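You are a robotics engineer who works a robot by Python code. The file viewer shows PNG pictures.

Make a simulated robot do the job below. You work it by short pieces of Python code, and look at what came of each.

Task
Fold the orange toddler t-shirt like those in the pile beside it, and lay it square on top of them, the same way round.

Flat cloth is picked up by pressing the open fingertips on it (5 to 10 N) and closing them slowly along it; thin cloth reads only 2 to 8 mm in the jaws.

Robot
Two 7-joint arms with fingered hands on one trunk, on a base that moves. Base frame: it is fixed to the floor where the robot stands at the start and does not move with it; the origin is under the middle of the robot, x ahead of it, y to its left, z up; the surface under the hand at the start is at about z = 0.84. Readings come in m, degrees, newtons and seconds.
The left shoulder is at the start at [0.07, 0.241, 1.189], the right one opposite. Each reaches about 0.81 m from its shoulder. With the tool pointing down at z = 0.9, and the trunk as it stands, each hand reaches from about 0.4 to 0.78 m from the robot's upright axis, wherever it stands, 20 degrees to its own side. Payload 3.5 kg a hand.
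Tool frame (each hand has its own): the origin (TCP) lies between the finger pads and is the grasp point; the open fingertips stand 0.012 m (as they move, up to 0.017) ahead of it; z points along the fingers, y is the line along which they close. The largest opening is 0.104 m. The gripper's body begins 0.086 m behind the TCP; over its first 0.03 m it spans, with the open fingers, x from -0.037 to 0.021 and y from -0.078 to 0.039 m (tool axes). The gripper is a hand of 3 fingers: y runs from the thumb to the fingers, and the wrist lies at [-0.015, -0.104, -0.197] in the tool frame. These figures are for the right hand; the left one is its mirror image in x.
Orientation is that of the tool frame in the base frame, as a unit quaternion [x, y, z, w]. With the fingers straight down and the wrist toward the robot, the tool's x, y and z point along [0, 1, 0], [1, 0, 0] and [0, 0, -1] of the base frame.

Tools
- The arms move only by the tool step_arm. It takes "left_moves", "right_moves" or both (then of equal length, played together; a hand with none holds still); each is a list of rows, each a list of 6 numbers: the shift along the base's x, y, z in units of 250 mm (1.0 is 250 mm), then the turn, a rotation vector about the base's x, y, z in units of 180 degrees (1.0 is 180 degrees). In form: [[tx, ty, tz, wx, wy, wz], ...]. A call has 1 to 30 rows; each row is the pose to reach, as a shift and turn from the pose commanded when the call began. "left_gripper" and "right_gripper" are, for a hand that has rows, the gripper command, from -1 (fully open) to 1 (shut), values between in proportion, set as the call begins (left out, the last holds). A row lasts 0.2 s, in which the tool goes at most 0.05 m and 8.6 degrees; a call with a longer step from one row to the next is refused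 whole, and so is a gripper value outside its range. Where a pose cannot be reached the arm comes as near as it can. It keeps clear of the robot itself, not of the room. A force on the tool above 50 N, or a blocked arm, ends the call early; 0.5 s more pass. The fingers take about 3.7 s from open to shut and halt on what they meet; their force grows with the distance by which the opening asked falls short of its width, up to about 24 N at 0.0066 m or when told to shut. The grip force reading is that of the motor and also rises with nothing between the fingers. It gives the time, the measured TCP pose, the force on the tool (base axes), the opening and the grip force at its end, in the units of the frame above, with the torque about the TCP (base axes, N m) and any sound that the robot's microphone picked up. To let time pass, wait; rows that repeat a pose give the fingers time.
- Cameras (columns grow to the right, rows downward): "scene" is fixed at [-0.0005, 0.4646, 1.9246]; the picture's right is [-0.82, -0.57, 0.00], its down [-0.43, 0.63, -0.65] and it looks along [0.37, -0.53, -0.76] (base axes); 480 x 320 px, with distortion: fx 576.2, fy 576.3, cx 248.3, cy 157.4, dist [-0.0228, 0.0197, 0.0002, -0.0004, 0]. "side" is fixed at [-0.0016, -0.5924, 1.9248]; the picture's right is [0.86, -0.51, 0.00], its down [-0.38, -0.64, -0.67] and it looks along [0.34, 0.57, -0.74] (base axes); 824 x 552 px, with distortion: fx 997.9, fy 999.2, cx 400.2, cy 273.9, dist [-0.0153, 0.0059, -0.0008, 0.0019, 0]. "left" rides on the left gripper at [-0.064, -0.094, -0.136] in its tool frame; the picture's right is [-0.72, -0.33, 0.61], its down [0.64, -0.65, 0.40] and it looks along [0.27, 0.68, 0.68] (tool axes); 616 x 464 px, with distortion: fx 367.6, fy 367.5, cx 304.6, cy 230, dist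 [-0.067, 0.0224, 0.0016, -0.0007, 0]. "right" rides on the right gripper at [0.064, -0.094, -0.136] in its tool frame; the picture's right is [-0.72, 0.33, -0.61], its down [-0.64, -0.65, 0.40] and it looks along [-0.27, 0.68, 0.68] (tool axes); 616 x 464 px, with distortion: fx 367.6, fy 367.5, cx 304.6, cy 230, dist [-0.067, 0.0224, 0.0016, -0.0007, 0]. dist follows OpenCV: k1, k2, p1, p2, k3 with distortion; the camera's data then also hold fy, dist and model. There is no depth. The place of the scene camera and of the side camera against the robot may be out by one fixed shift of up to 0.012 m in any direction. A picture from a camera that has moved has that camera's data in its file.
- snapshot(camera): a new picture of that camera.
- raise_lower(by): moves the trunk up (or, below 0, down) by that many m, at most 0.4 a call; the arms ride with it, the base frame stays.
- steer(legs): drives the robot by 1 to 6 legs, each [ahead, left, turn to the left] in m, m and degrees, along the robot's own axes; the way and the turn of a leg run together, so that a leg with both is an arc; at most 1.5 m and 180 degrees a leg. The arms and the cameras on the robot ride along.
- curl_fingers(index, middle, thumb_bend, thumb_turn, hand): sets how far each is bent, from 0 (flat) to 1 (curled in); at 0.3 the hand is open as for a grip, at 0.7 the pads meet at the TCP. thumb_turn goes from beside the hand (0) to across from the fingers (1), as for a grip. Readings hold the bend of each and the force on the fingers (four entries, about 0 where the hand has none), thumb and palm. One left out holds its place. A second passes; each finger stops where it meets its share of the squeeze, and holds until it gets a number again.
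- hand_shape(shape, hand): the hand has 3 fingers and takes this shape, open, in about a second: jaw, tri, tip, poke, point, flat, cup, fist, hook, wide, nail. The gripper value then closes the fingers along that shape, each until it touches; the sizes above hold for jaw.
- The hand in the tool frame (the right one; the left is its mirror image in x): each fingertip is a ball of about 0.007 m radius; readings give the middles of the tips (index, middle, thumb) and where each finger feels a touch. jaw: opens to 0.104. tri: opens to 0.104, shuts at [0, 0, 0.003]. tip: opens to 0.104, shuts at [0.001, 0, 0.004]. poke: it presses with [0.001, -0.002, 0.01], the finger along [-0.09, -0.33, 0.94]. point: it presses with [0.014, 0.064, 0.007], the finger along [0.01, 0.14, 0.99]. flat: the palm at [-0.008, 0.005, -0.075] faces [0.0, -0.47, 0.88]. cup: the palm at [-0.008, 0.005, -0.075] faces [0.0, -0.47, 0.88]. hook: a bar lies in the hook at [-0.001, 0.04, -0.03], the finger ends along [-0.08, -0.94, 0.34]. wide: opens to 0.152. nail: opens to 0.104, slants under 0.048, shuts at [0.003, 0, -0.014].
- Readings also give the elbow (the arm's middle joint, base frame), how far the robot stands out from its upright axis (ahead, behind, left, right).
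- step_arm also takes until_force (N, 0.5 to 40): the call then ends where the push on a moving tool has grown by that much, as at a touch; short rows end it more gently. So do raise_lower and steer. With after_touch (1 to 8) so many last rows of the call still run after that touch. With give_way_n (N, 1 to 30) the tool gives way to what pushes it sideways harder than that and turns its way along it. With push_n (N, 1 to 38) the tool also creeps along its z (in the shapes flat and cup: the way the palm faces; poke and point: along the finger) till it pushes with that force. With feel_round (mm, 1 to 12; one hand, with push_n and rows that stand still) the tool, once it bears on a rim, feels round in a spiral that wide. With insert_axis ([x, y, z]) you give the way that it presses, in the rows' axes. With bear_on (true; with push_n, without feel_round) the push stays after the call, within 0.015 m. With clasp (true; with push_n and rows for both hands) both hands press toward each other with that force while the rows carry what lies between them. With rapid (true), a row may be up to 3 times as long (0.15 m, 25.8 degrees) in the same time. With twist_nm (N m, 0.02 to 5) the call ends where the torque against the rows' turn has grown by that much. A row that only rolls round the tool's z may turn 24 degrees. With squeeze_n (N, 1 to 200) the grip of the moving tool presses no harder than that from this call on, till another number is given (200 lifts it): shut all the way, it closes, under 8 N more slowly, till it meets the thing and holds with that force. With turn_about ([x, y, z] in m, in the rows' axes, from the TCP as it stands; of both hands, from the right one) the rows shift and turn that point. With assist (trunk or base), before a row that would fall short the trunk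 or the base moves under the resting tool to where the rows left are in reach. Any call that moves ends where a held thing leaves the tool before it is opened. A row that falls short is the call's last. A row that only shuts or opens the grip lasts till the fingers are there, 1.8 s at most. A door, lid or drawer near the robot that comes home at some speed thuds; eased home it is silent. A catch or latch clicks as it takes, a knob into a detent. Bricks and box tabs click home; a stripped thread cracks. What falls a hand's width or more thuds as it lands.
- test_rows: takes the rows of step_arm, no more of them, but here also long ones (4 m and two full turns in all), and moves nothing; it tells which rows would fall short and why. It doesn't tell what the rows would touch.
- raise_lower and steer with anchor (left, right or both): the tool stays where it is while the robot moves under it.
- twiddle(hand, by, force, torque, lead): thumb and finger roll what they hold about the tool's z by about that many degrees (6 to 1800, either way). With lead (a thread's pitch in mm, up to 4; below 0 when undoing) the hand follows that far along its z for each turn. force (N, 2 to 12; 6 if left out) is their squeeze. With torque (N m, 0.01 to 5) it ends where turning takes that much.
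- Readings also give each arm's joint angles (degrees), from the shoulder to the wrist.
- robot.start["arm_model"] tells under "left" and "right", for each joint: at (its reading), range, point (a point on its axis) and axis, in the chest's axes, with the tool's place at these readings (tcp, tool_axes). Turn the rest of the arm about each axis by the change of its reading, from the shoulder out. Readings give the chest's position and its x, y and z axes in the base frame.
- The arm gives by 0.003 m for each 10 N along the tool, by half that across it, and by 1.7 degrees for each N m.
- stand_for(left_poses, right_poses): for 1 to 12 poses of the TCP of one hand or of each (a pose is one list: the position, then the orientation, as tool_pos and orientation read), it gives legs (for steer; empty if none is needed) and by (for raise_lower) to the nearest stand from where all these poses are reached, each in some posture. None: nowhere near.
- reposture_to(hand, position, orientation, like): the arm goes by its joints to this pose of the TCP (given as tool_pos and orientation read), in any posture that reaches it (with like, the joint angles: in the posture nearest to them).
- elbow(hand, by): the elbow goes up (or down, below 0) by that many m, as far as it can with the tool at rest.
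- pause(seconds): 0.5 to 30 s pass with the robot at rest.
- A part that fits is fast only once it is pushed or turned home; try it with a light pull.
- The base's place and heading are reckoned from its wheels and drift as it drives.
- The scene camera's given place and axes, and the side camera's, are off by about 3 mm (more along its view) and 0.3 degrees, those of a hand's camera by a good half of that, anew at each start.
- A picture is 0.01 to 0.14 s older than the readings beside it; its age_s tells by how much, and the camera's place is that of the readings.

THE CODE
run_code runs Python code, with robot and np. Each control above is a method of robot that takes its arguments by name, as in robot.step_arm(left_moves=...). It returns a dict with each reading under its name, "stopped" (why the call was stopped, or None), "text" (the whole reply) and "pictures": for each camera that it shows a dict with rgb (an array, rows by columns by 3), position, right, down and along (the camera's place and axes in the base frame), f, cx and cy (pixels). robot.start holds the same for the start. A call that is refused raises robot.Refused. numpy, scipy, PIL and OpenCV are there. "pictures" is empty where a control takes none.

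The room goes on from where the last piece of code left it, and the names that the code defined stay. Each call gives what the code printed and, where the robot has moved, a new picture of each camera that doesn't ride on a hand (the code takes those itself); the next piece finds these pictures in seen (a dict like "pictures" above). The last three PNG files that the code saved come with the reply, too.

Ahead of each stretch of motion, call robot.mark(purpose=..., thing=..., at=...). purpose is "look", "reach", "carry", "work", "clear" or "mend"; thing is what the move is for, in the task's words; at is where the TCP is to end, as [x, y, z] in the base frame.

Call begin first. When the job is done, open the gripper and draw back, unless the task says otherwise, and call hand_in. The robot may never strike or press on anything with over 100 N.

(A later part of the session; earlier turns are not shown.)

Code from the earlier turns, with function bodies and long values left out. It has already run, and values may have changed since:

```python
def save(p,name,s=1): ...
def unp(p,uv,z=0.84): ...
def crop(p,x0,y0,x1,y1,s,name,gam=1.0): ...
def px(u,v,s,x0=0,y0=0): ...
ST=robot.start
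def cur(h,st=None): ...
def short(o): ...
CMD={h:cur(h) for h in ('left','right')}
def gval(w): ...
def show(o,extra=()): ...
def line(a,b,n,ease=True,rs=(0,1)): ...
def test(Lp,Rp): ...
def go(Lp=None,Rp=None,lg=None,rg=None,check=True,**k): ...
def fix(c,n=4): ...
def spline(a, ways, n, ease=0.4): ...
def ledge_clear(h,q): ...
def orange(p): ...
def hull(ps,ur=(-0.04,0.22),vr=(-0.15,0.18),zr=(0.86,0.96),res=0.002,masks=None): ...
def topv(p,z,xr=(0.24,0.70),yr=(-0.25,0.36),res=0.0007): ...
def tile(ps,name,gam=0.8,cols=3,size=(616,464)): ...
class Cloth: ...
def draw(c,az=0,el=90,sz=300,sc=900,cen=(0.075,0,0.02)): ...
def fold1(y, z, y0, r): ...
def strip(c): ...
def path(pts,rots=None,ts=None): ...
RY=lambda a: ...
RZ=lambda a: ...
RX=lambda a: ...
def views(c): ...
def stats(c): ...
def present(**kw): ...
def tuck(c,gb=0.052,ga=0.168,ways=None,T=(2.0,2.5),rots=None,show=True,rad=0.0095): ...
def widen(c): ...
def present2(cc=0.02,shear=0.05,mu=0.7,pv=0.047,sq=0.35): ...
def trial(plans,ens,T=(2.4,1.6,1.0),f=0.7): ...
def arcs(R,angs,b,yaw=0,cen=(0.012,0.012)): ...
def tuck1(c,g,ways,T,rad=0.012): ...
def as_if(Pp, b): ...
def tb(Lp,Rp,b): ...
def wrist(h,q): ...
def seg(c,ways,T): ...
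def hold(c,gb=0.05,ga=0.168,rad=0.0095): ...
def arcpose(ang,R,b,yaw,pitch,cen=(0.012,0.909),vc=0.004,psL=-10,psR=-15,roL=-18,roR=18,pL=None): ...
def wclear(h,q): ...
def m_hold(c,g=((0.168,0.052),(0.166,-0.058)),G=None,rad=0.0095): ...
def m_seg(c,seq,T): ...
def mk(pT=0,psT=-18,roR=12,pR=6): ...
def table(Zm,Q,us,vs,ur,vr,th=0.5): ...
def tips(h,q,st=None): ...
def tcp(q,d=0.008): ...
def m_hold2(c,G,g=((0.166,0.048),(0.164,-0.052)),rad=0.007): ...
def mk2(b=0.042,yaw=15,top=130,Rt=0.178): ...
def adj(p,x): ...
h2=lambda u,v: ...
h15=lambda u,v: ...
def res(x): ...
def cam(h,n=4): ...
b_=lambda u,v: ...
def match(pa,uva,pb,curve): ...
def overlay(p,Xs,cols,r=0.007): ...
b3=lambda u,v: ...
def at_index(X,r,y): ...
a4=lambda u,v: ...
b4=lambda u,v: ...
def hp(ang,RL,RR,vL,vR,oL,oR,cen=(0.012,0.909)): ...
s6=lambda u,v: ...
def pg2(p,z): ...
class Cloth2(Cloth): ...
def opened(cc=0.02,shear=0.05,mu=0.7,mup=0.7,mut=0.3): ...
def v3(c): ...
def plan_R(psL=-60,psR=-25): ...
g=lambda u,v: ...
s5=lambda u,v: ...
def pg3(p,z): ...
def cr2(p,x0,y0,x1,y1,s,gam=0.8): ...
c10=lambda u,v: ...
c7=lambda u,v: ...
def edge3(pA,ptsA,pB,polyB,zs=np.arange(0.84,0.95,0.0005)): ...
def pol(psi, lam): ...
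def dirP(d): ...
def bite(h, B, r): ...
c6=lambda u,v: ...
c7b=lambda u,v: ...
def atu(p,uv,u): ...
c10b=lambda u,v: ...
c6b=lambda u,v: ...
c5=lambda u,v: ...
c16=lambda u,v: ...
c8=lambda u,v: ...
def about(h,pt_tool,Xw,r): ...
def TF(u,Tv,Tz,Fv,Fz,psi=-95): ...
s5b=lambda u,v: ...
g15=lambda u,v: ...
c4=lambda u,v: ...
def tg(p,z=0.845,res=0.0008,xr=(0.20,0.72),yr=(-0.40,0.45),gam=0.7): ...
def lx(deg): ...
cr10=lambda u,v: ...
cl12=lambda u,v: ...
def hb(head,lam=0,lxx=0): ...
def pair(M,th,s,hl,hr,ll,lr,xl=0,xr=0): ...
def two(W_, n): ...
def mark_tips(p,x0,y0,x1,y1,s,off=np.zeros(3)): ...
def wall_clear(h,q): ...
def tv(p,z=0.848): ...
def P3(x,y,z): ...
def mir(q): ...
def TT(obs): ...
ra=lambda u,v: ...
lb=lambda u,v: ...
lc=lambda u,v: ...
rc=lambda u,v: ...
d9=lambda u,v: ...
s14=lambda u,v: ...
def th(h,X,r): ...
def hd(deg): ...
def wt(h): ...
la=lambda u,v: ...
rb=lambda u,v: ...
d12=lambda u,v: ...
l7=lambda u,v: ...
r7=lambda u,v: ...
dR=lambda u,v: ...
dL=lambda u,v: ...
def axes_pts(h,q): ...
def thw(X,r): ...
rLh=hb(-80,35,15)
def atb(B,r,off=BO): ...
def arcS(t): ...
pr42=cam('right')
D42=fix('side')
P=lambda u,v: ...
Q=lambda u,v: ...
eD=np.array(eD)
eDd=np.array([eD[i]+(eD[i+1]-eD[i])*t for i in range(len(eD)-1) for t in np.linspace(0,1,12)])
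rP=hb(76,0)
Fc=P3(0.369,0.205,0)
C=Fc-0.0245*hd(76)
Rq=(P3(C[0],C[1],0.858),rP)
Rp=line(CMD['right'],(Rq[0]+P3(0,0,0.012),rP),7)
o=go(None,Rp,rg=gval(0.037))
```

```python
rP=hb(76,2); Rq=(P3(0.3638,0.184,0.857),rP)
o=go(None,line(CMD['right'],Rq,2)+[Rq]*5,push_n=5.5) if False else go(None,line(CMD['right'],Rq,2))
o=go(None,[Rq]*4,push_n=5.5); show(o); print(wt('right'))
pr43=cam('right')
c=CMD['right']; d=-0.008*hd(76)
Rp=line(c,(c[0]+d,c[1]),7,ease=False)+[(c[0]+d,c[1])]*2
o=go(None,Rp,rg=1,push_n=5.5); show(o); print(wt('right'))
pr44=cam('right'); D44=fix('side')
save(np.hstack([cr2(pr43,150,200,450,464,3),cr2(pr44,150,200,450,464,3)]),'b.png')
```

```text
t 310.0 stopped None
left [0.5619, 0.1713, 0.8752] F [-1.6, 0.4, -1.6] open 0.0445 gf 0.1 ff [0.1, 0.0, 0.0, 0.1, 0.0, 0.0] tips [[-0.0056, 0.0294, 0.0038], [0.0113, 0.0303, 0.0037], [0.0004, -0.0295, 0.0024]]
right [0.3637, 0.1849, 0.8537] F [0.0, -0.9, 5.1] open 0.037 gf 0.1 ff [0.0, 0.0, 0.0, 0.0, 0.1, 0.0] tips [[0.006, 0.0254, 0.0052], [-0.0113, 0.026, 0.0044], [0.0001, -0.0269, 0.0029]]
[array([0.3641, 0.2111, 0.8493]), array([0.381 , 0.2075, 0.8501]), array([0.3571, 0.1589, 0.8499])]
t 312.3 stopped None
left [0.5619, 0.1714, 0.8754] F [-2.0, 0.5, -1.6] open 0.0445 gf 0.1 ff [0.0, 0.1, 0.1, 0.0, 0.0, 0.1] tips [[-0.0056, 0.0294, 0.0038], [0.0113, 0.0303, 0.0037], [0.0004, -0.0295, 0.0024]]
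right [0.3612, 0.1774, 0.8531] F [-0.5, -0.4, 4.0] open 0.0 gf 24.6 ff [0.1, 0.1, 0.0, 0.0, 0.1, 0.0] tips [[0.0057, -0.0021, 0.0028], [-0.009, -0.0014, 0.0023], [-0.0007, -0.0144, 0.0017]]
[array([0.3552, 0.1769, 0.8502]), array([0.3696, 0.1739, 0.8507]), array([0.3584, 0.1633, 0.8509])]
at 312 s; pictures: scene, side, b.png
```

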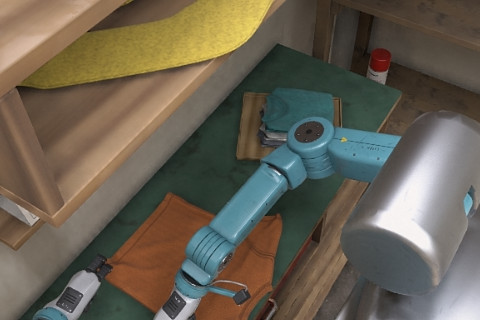

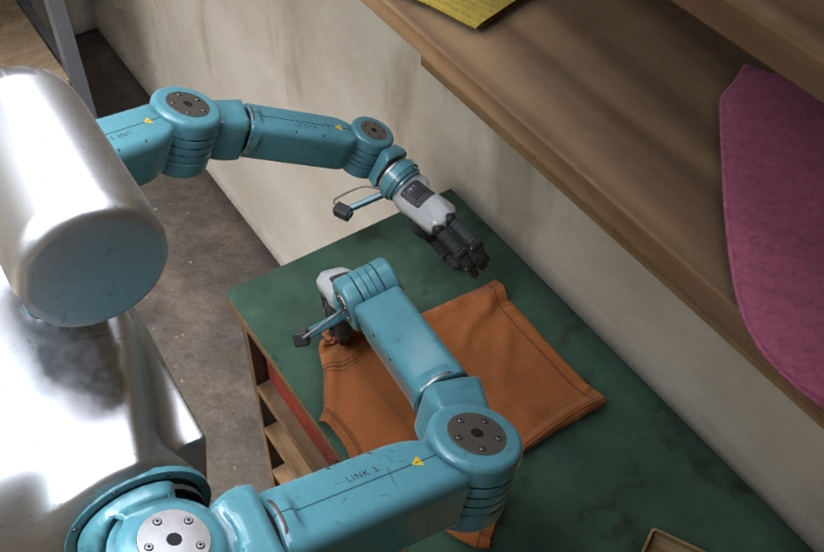

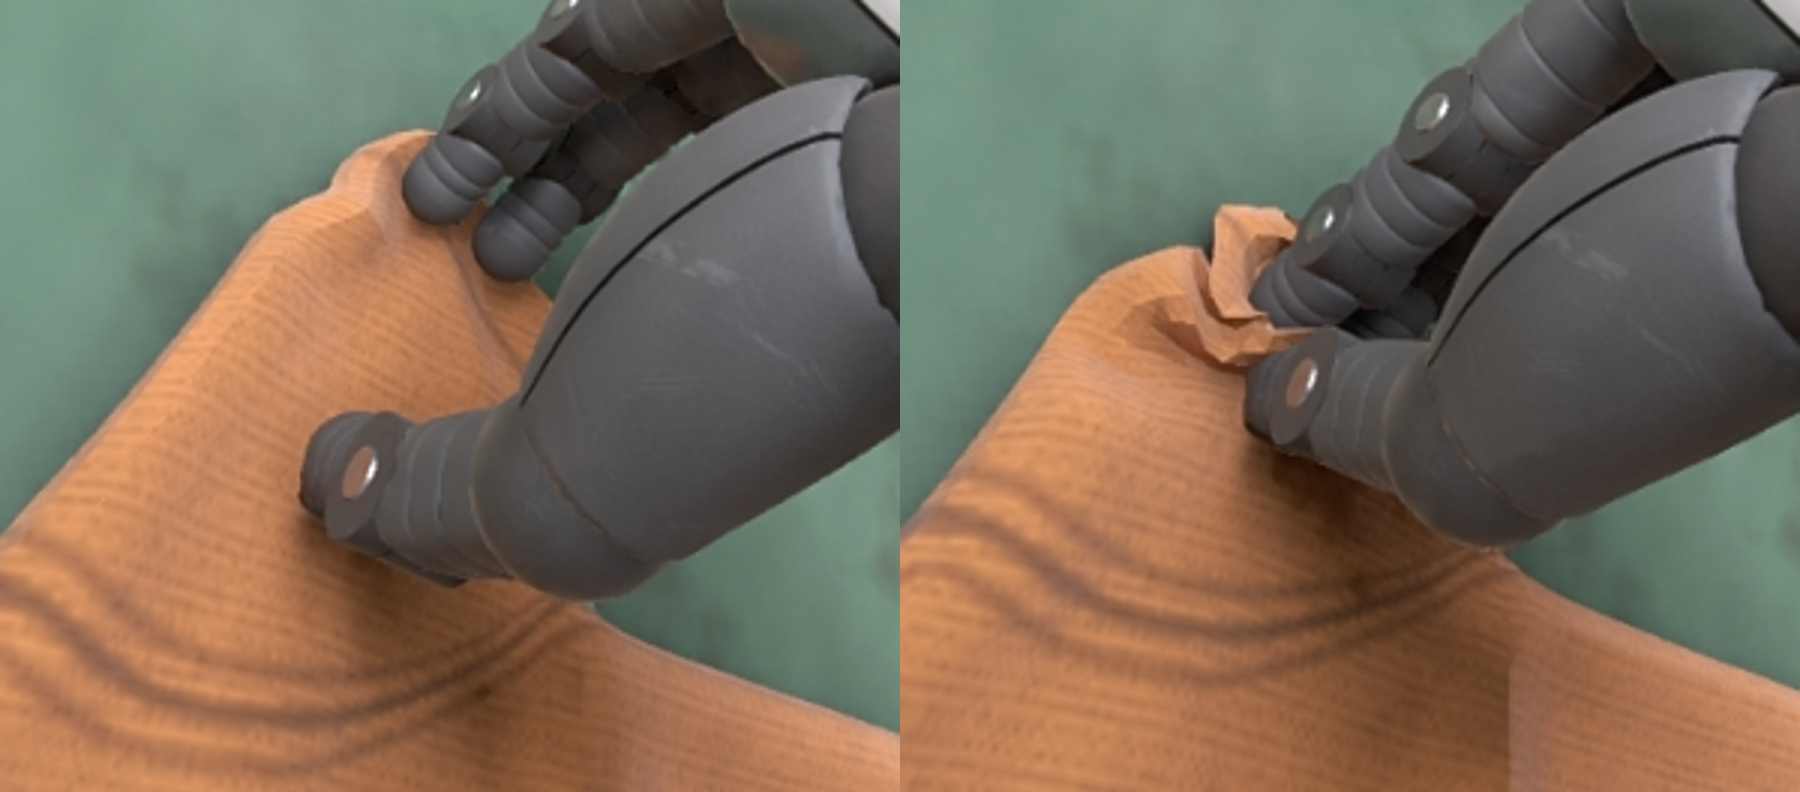

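```python
BO=np.array([0,-0.008,0.002])
B_0=CMD['right'][0]+CMD['right'][1].apply(BO); print(B_0)
def arcS(t):
    a=np.radians(t); return atb((0.3595+0.005*t/180,0.098+0.0715*np.cos(a),0.852+0.070*np.sin(a)+0.012*t/180),hb(76+12*t/180,2+38*t/180),BO)
Rp=[arcS(t) for t in (5,15,28,42,56,70,82,92,98)]
robot.mark(purpose='work',thing='fold the left side of the orange t-shirt in',at=[float(x) for x in arcS(180)[0]])
o=go(None,Rp); show(o)
pl45=cam('left'); pr45=cam('right'); D45=fix('side'); S45=fix('scene')
save(np.hstack([cr2(pl45,0,0,616,464,1),cr2(pr45,0,0,616,464,1)]),'b.png',1.5)
save(np.hstack([tv(D45),tv(S45)[:,100:]]),'a.png')
```

```text
[0.3593 0.1697 0.8508]
t 314.7 stopped None
left [0.5621, 0.1715, 0.8752] F [-1.7, 0.4, -2.2] open 0.0445 gf 0.1 ff [0.0, 0.0, 0.0, 0.0, 0.2, 0.0] tips [[-0.0056, 0.0294, 0.0038], [0.0113, 0.0303, 0.0037], [0.0004, -0.0295, 0.0024]]
right [0.364, 0.0948, 0.9317] F [-0.1, 1.3, 0.1] open 0.0 gf 24.5 ff [0.1, 0.0, 0.0, 0.1, 0.1, 0.0] tips [[0.0057, -0.0021, 0.0028], [-0.0113, -0.0014, 0.0029], [-0.0006, -0.0128, 0.0021]]
at 315 s; pictures: scene, side, b.png, a.png
```

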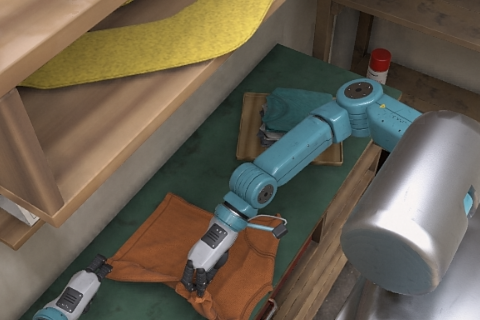

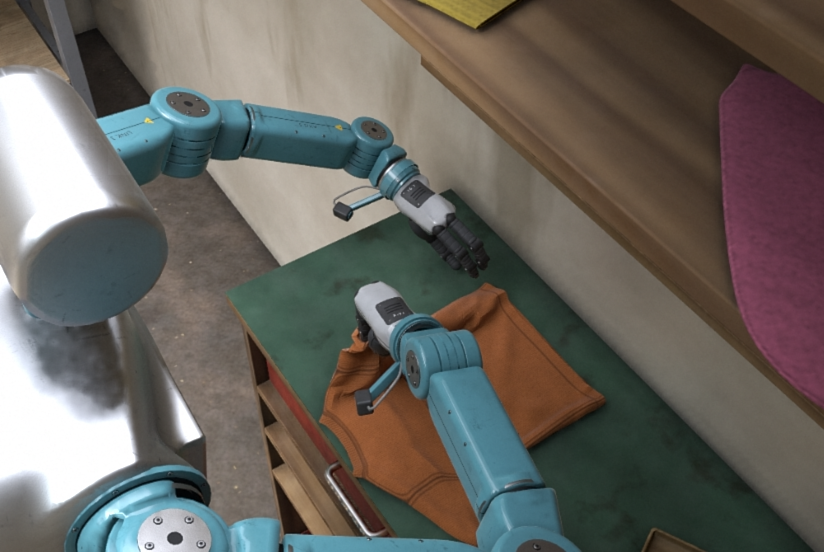

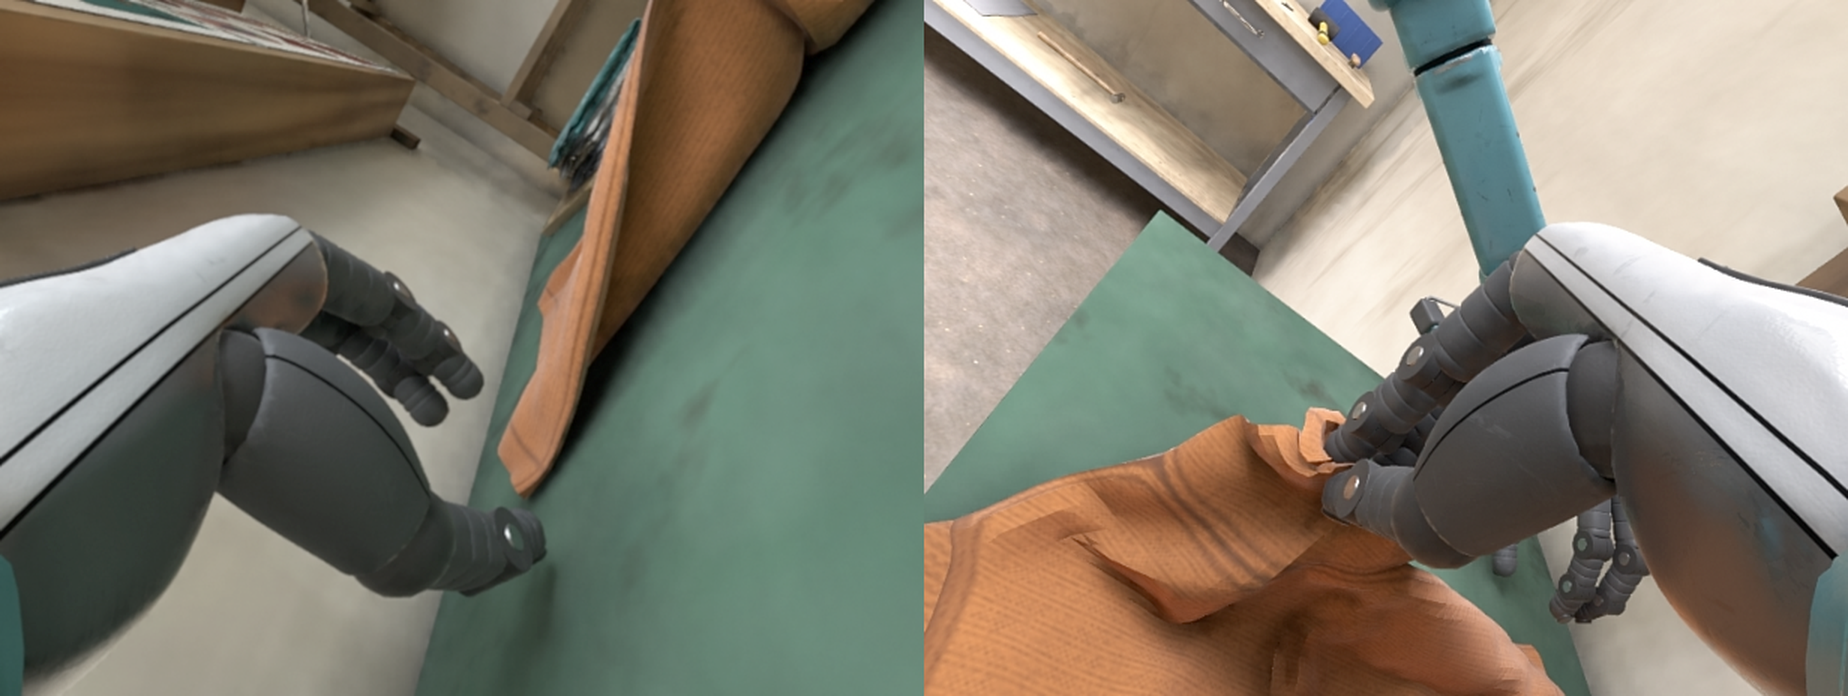

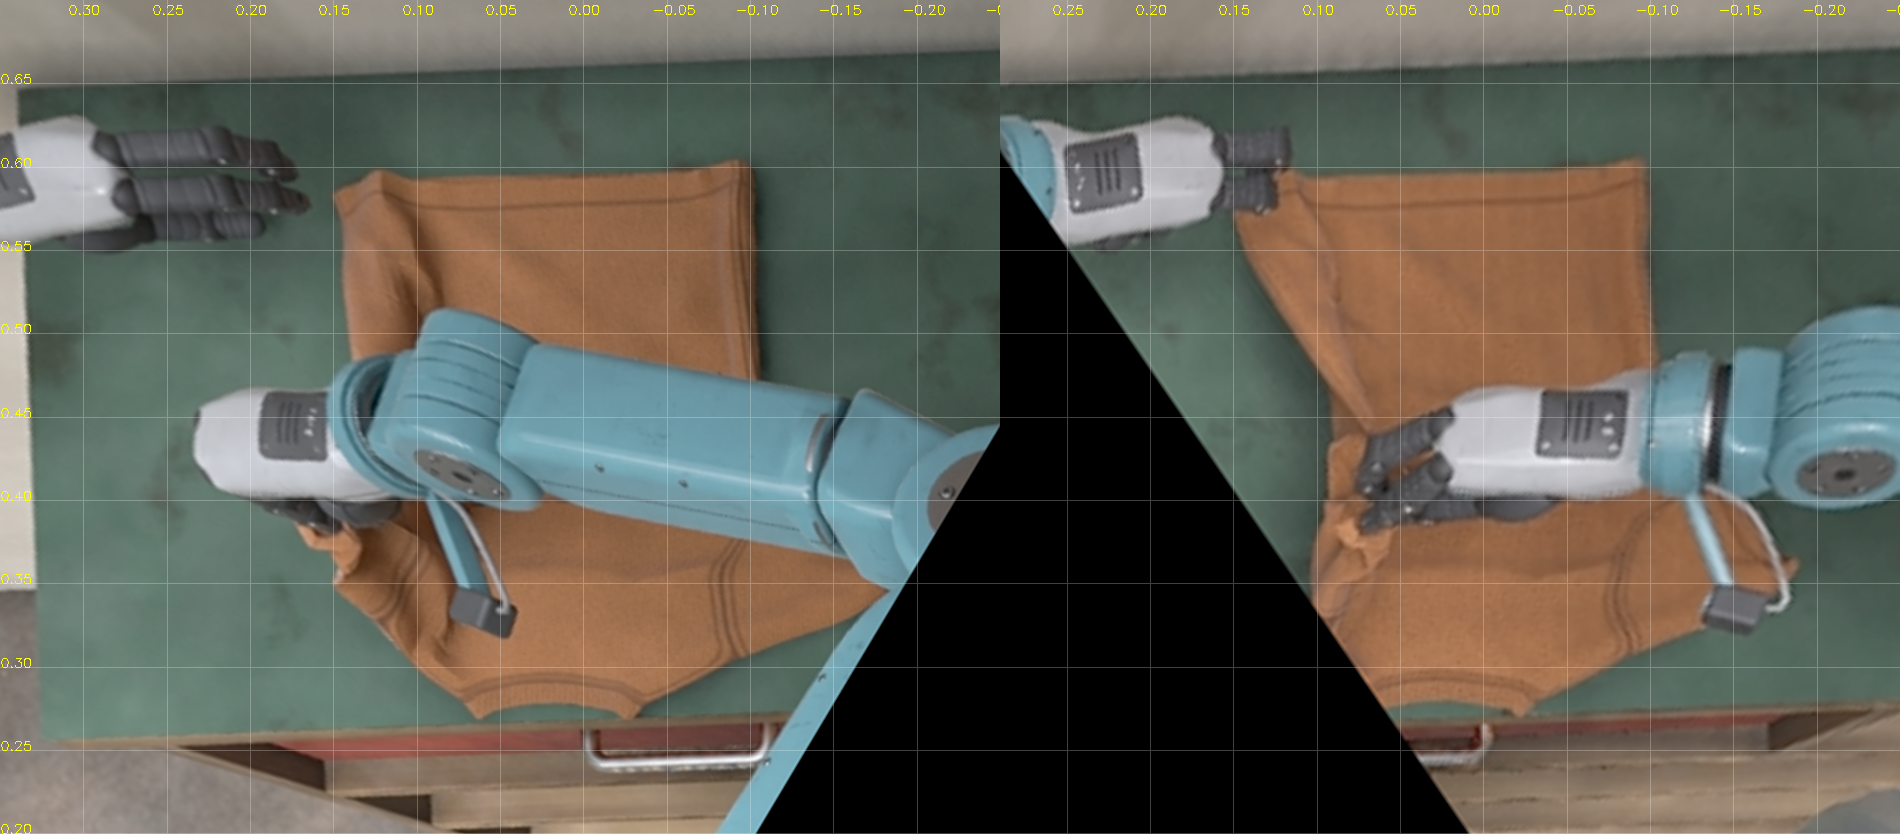

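```python
crop(pl45,310,130,450,350,6,'a.png',0.7)
save(np.hstack([cr2(S45,90,240,190,300,9),cr2(D45,420,270,520,330,9)]),'c.png')
```

```text
at 315 s; pictures: a.png, c.png
```

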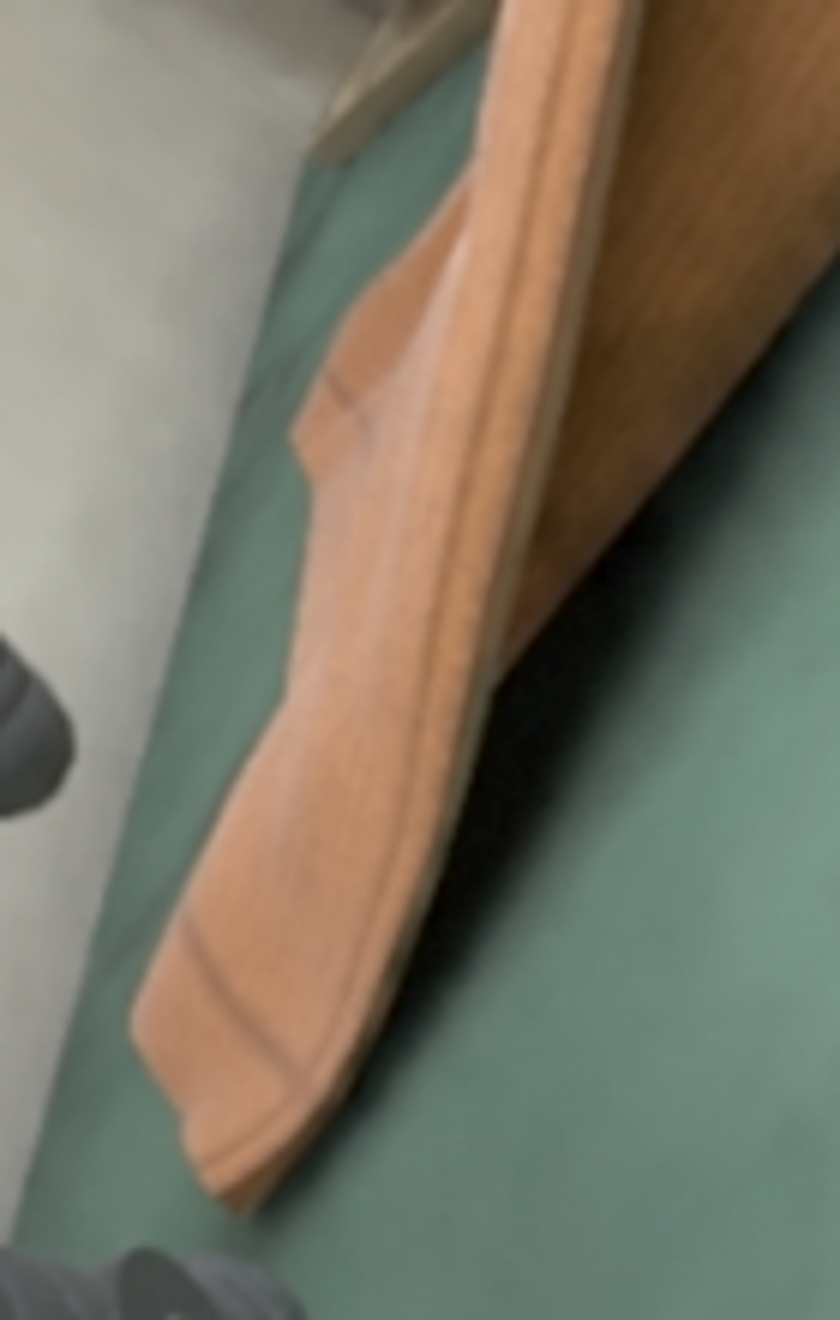

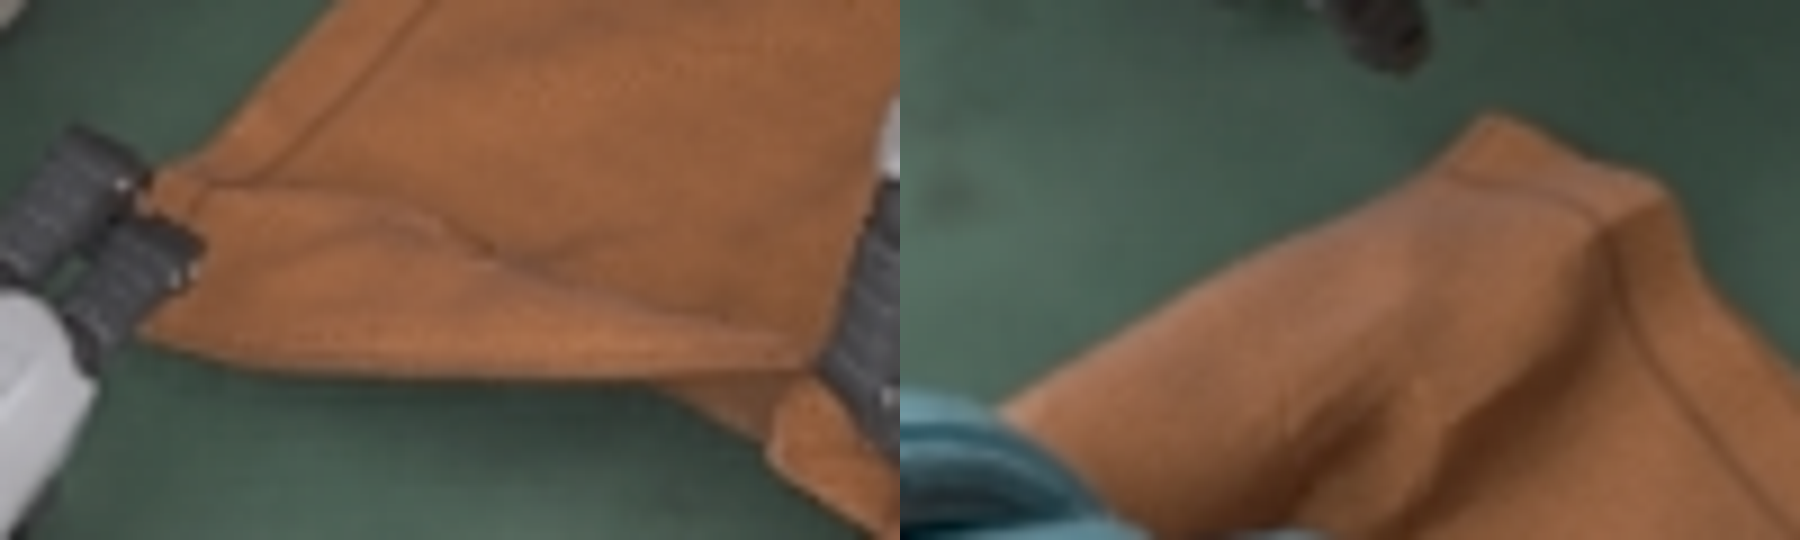

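```python
def dense(pts,n=15):
    pts=np.array(pts,float); return [tuple(pts[i]+(pts[i+1]-pts[i])*t) for i in range(len(pts)-1) for t in np.linspace(0,1,n)]
eS=dense([px(u,v,9,90,240) for u,v in [(135,335),(230,362),(350,372),(500,376),(650,374),(800,366)]])
eD=dense([px(u-900,v,9,420,270) for u,v in [(1490,115),(1445,170),(1350,215),(1250,260),(1130,330),(1000,405)]])
for q in [(235,1200),(330,1090),(385,985),(425,880),(470,720),(520,520),(575,280),(625,20)]:
    a=px(*q,6,310,130)
    b1=min((TT([(pl45,a),(S45,e)]) for e in eS),key=lambda r:r[1][0]); b2=min((TT([(pl45,a),(D45,e)]) for e in eD),key=lambda r:r[1][0])
    print(q,b1,b2)
for q in [(500,685),(660,480),(835,260)]: print('foot',np.round(unp(pl45,[px(*q,6,310,130)],0.844)[0],4))
```

```text
(235, 1200) (array([0.5773, 0.1507, 0.8447]), array([0.0028, 0.0028])) (array([0.5813, 0.1502, 0.8449]), array([0.0002, 0.0002]))
(330, 1090) (array([0.5671, 0.1467, 0.8437]), array([0.0002, 0.0002])) (array([0.5676, 0.1466, 0.8438]), array([0.0002, 0.0002]))
(385, 985) (array([0.5563, 0.1441, 0.8455]), array([0.0001, 0.0001])) (array([0.5554, 0.1454, 0.8459]), array([0.0002, 0.0002]))
(425, 880) (array([0.5465, 0.1413, 0.8482]), array([0.0001, 0.0001])) (array([0.5456, 0.1433, 0.8488]), array([0., 0.]))
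(470, 720) (array([0.5332, 0.1369, 0.8532]), array([0.0002, 0.0002])) (array([0.5314, 0.1401, 0.8539]), array([0.0002, 0.0002]))
(520, 520) (array([0.5171, 0.1318, 0.8597]), array([0.0005, 0.0005])) (array([0.516 , 0.1343, 0.8603]), array([0.0001, 0.0001]))
(575, 280) (array([0.4982, 0.1235, 0.8668]), array([0.0002, 0.0002])) (array([0.4974, 0.1278, 0.8677]), array([0.0001, 0.0001]))
(625, 20) (array([0.4792, 0.1173, 0.8759]), array([0.0004, 0.0004])) (array([0.4787, 0.1203, 0.8763]), array([0.0002, 0.0002]))
foot [0.5408 0.1063 0.844 ]
foot [0.5144 0.1038 0.844 ]
foot [0.4878 0.1024 0.844 ]
at 315 s; pictures: none, as the robot has not moved
```

```python
CMD['left']=cur('left')
W=[th('left',X,rLh) for X in [(0.535,0.172,0.853),(0.516,0.145,0.851),(0.514,0.124,0.851),(0.532,0.123,0.851),(0.553,0.127,0.852),(0.560,0.128,0.853)]]
Lp=spline(CMD['left'],W,14)
print([np.round(p+r.apply(ST['left_fingertips'][2]),3) for p,r in Lp])
print(short(test(Lp,None)))
robot.mark(purpose='reach',thing='left side seam of the orange t-shirt at the hem',at=[float(x) for x in W[-1][0]])
o=go(Lp,None); show(o); print(wt('left'))
pl46=cam('left'); pr46=cam('right'); D46=fix('side'); S46=fix('scene')
save(np.hstack([cr2(pl46,0,0,616,464,1),cr2(pr46,0,0,616,464,1)]),'b.png',1.5)
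save(np.hstack([cr2(S46,90,230,190,310,9),cr2(D46,430,260,530,340,9)]),'c.png')
```

```text
[array([0.558, 0.19 , 0.855]), array([0.551, 0.185, 0.855]), array([0.544, 0.18 , 0.854]), array([0.536, 0.173, 0.853]), array([0.529, 0.166, 0.852]), array([0.522, 0.157, 0.851]), array([0.516, 0.146, 0.851]), array([0.512, 0.133, 0.851]), array([0.515, 0.123, 0.851]), array([0.525, 0.122, 0.851]), array([0.537, 0.124, 0.851]), array([0.546, 0.126, 0.851]), array([0.553, 0.127, 0.852]), array([0.56 , 0.128, 0.853])]
['l:ok', 'r:ok']
t 317.8 stopped None
left [0.5586, 0.1051, 0.8731] F [-1.2, 0.2, -2.2] open 0.0445 gf 0.0 ff [0.0, 0.0, 0.0, 0.0, 0.0, 0.0] tips [[-0.0056, 0.0294, 0.0038], [0.0113, 0.0303, 0.0037], [0.0004, -0.0295, 0.0024]]
right [0.364, 0.0947, 0.9315] F [-0.2, 1.0, 0.5] open 0.0 gf 23.7 ff [0.1, 0.0, 0.0, 0.1, 0.0, 0.1] tips [[0.0064, -0.0005, 0.0028], [-0.0113, -0.0014, 0.0029], [-0.0006, -0.0128, 0.0021]]
[array([0.5542, 0.0783, 0.8862]), array([0.5703, 0.0806, 0.891 ]), array([0.5599, 0.1276, 0.8539])]
at 318 s; pictures: scene, side, b.png, c.png
```

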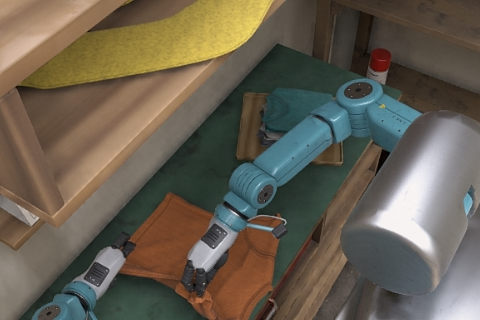

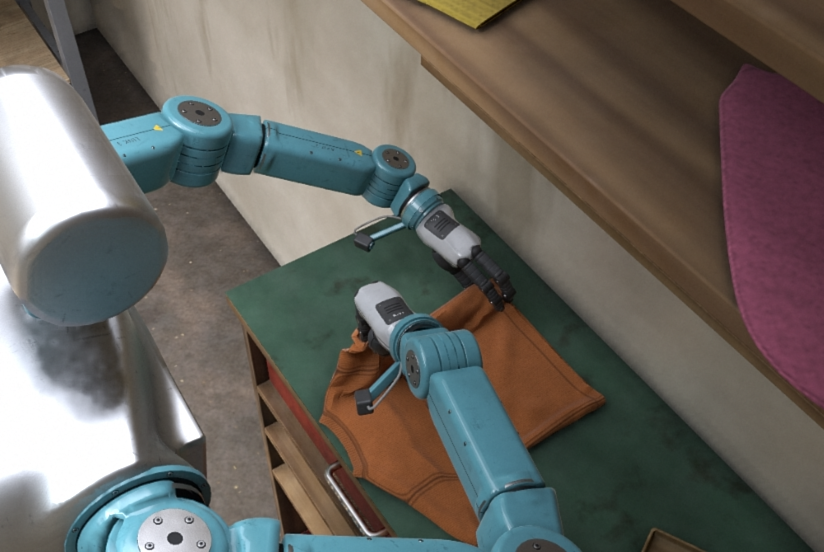

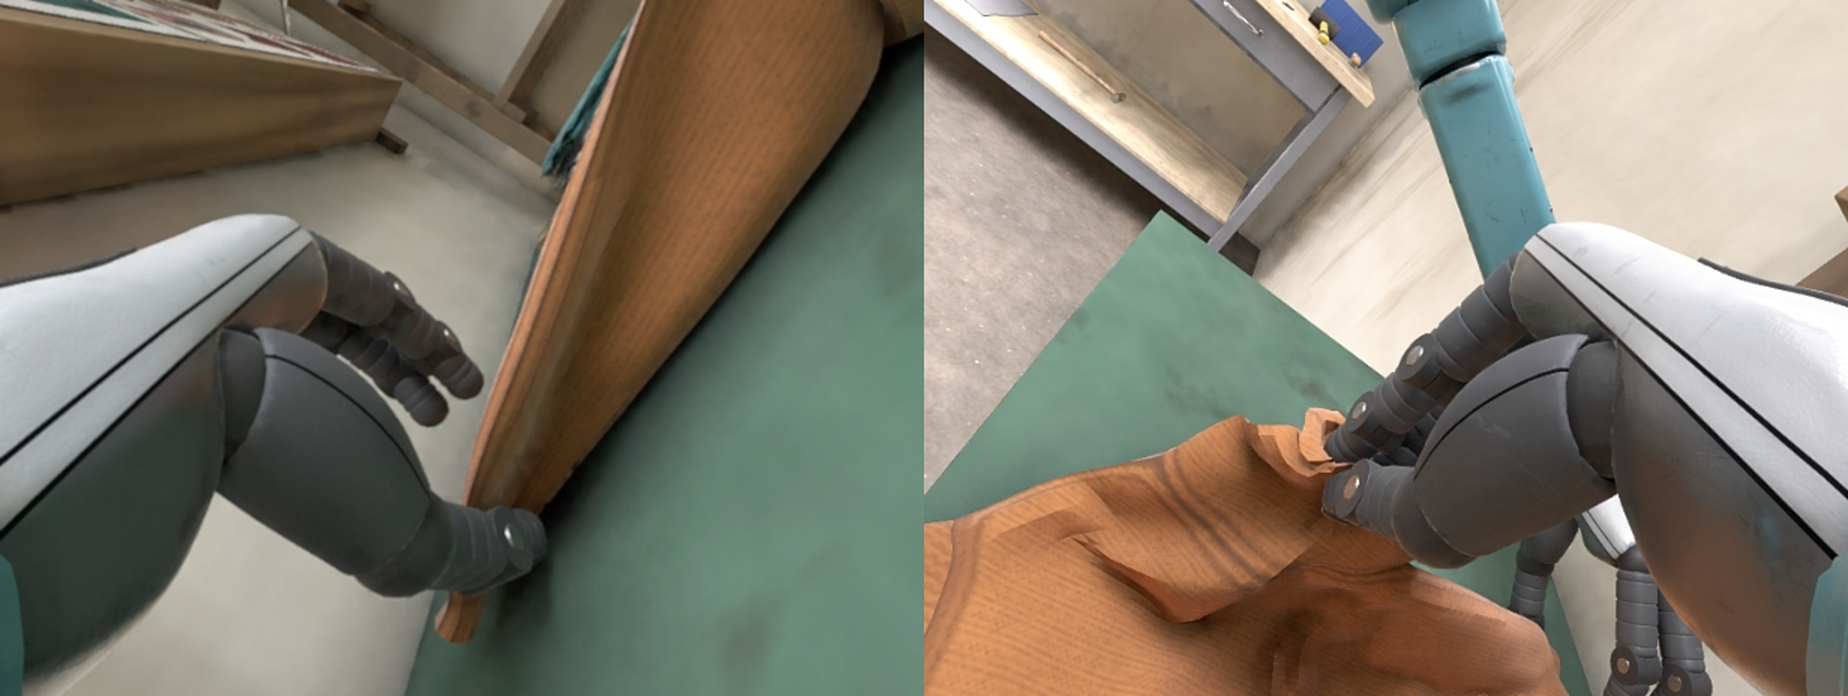

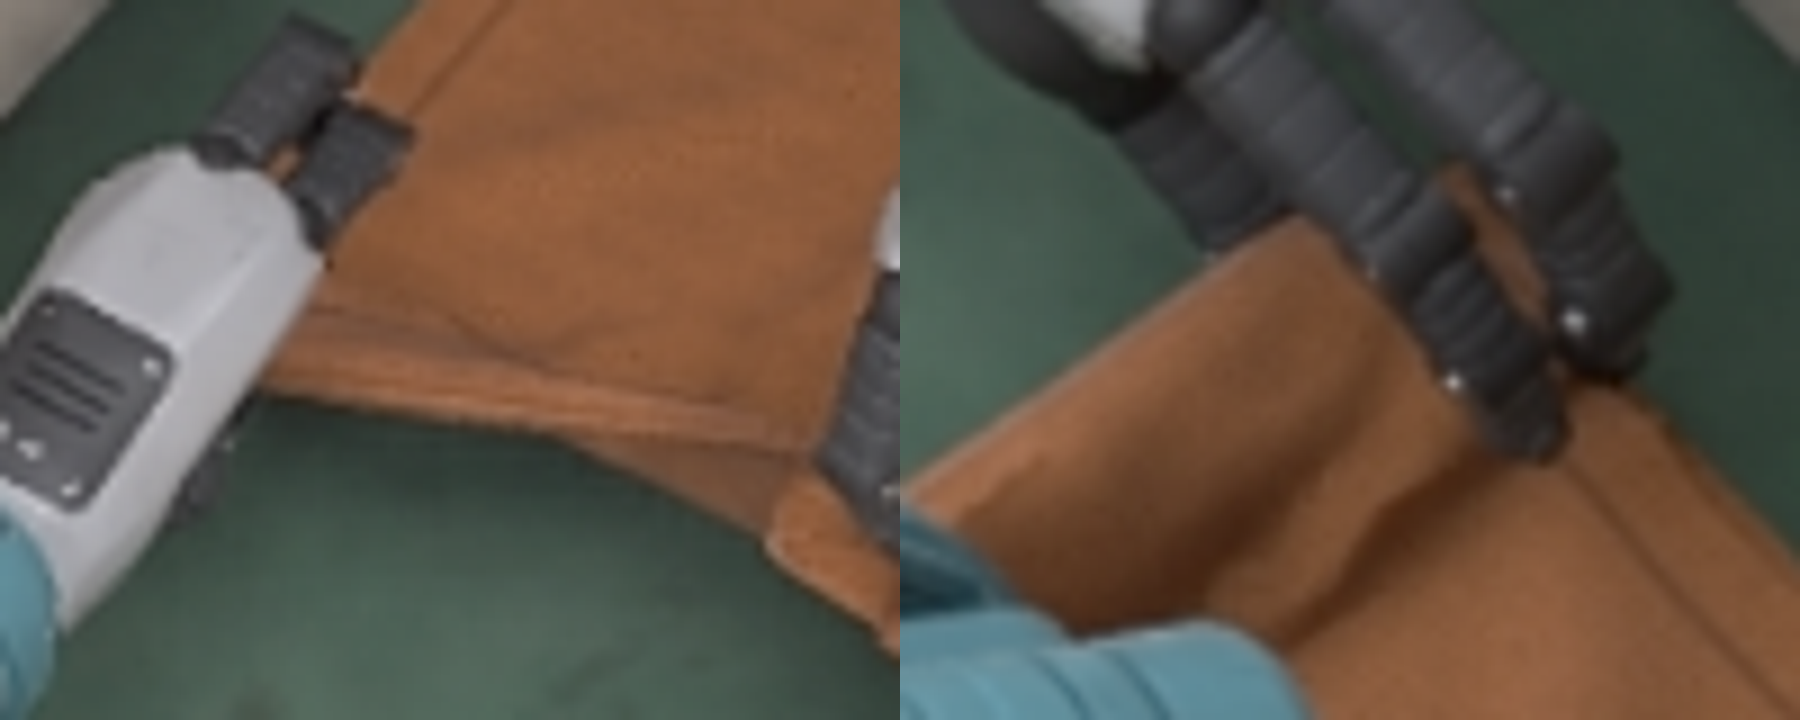

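```python
eD=dense([px(u-900,v,9,430,260) for u,v in [(1450,165),(1295,215),(1210,262),(1050,370),(900,470)]])
for q in [(470,470),(476,430),(490,370),(510,310)]:
    a=px(*q,1.5); b2=min((TT([(pl46,a),(D46,e)]) for e in eD),key=lambda r:r[1][0]); c=CMD['left']; print(q,b2,np.round(c[1].inv().apply(b2[0]-c[0]),4))
c=CMD['left']; d=P3(0.003,0.009,-0.006)
Lp=line(c,(c[0]+d,c[1]),7,ease=False)+[(c[0]+d,c[1])]*2
```

```text
(470, 470) (array([0.5408, 0.1356, 0.8766]), array([0.0001, 0.0001])) [-0.0105 -0.0215 -0.0259]
(476, 430) (array([0.5317, 0.132 , 0.8808]), array([0.0003, 0.0003])) [-0.0187 -0.016  -0.0299]
(490, 370) (array([0.5188, 0.1259, 0.8864]), array([0.0004, 0.0004])) [-0.0306 -0.0076 -0.0347]
(510, 310) (array([0.5036, 0.1213, 0.8902]), array([0.0002, 0.0002])) [-0.0449 -0.0015 -0.0397]
at 318 s; pictures: none, as the robot has not moved
```

```python
c=CMD['left']; d=P3(0.003,0.010,-0.001)
Lp=line(c,(c[0]+d,c[1]),7,ease=False)+[(c[0]+d,c[1])]*2
o=go(Lp,None,lg=1); show(o); print(wt('left'))
pl47=cam('left'); pr47=cam('right'); D47=fix('side'); S47=fix('scene')
save(np.hstack([cr2(pl47,0,0,616,464,1),cr2(pr47,0,0,616,464,1)]),'b.png',1.5)
save(np.hstack([cr2(S47,90,230,190,310,9),cr2(D47,430,260,530,340,9)]),'c.png')
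```

```text
t 320.1 stopped None
left [0.5616, 0.115, 0.8714] F [-1.4, -0.4, -2.2] open 0.0 gf 24.2 ff [0.0, 0.1, 0.1, 0.0, 0.0, 0.0] tips [[-0.0063, 0.0006, 0.0045], [0.012, 0.0033, 0.0037], [-0.0002, -0.0119, 0.0041]]
right [0.3639, 0.0948, 0.9315] F [-0.2, 0.8, 0.7] open 0.0 gf 23.7 ff [0.1, 0.1, 0.0, 0.0, 0.1, 0.0] tips [[0.0064, -0.0005, 0.0028], [-0.0113, -0.0014, 0.0029], [-0.0006, -0.0128, 0.0021]]
[array([0.557 , 0.1109, 0.8667]), array([0.5741, 0.1124, 0.8735]), array([0.5628, 0.1222, 0.8612])]
at 321 s; pictures: scene, side, b.png, c.png
```

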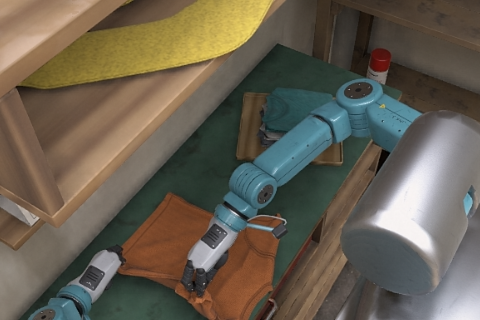

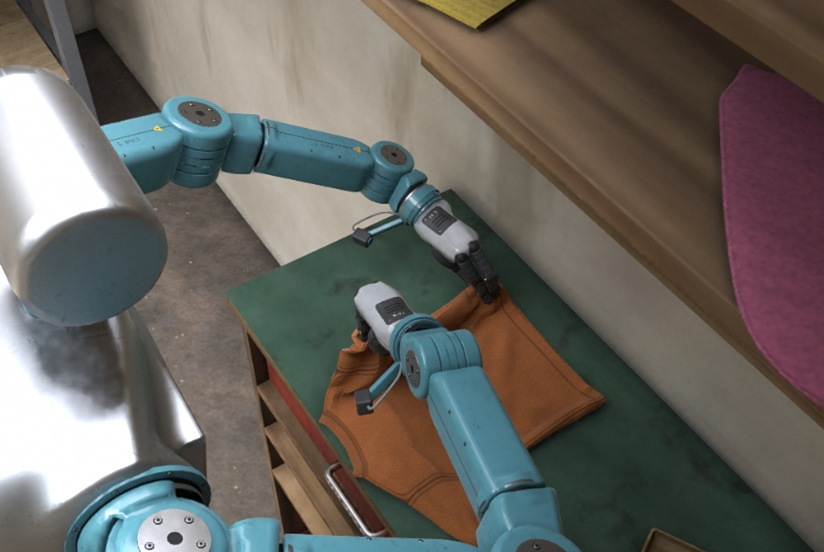

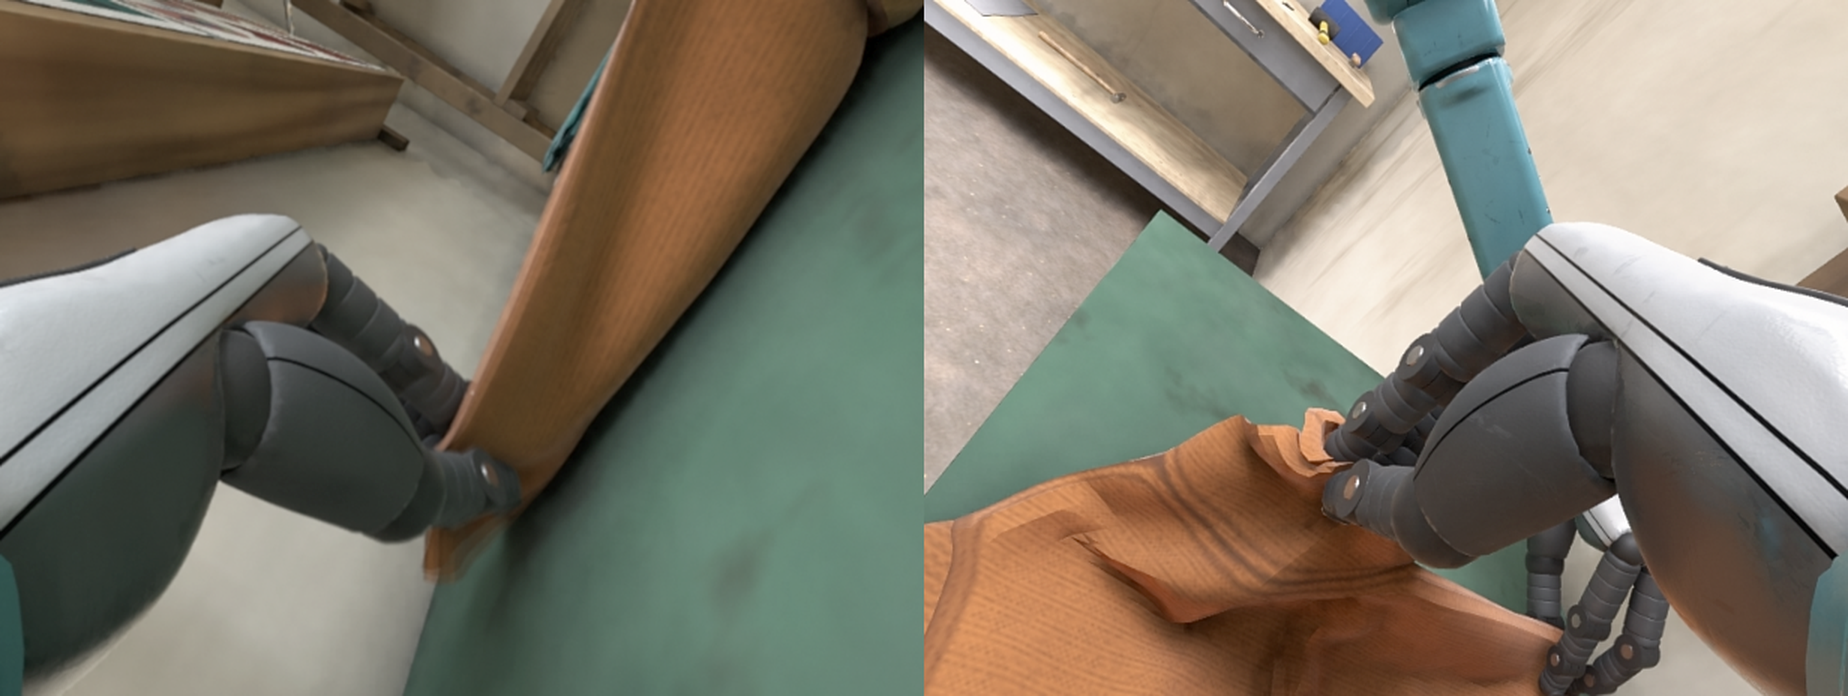

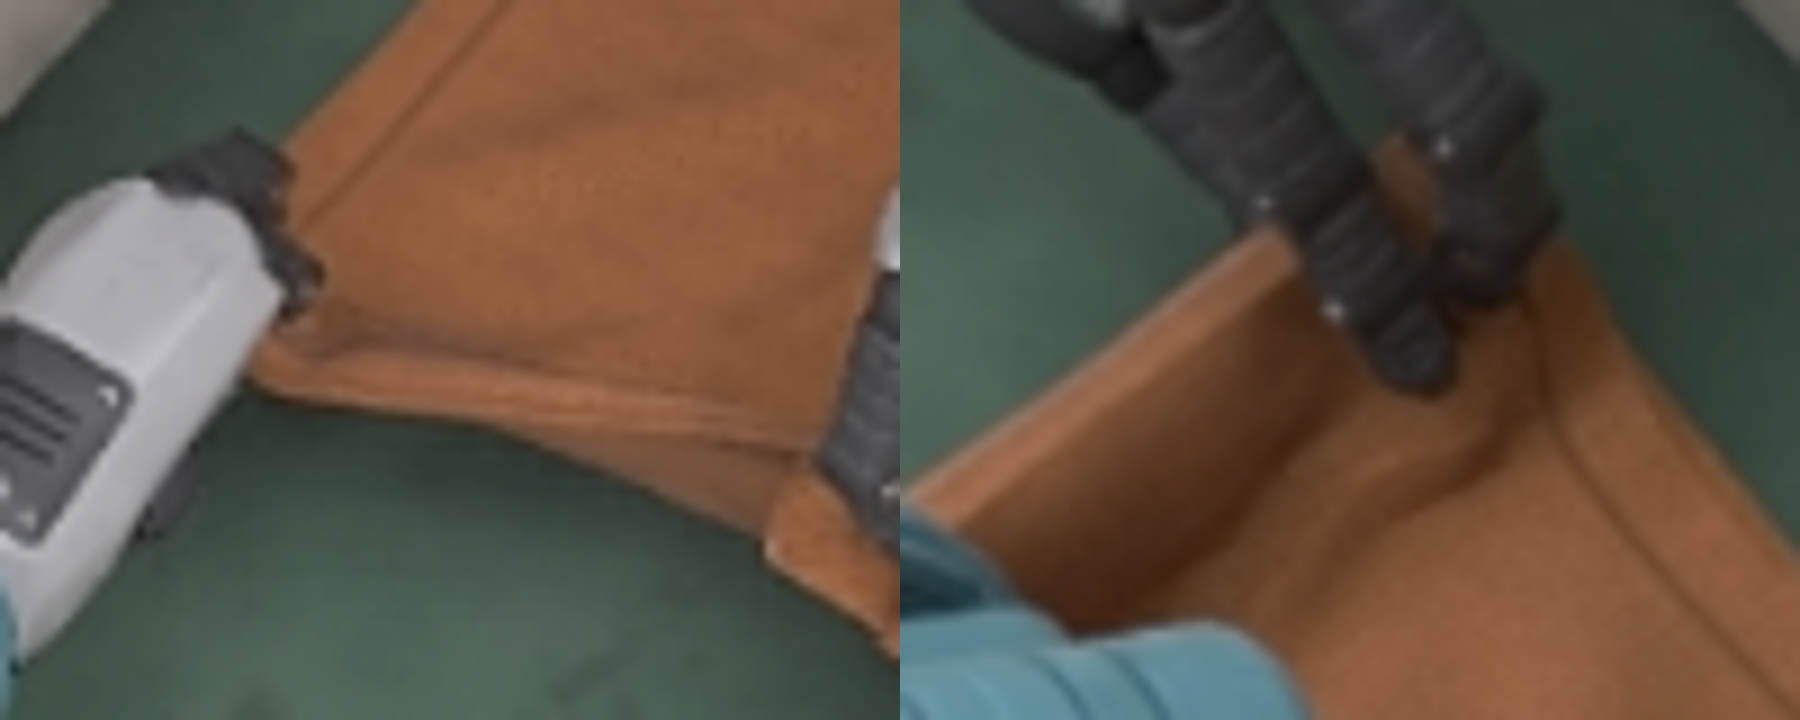

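```python
BL=np.array([0,-0.005,0.004])
def aL(B,hdg,lam,lxx): return atb(B,hb(hdg,lam,lxx),BL)
print(CMD['left'][0]+CMD['left'][1].apply(BL))
Lw=[aL((0.564,0.108,0.880),-82,22,17),aL((0.566,0.092,0.887),-84,6,21),aL((0.567,0.077,0.883),-86,-10,23),aL((0.567,0.070,0.876),-86,-20,24)]
Rw=[arcS(t) for t in (110,128,148,166)]
Lp,Rp=two(list(zip(Lw,Rw)),12)
print(short(test(Lp,Rp)),['%.3f'%wclear('left',q) for q in Lp], min(ledge_clear('left',q) for q in Lp),min(wall_clear('left',q) for q in Lp))
```

```text
[0.5628 0.1173 0.8651]
['l:ok', 'r:ok'] ['0.177', '0.160', '0.142', '0.127', '0.114', '0.104', '0.098', '0.094', '0.093', '0.093', '0.095', '0.097'] 0.11069156671971786 0.06658224327675577
at 321 s; pictures: scene, side
```

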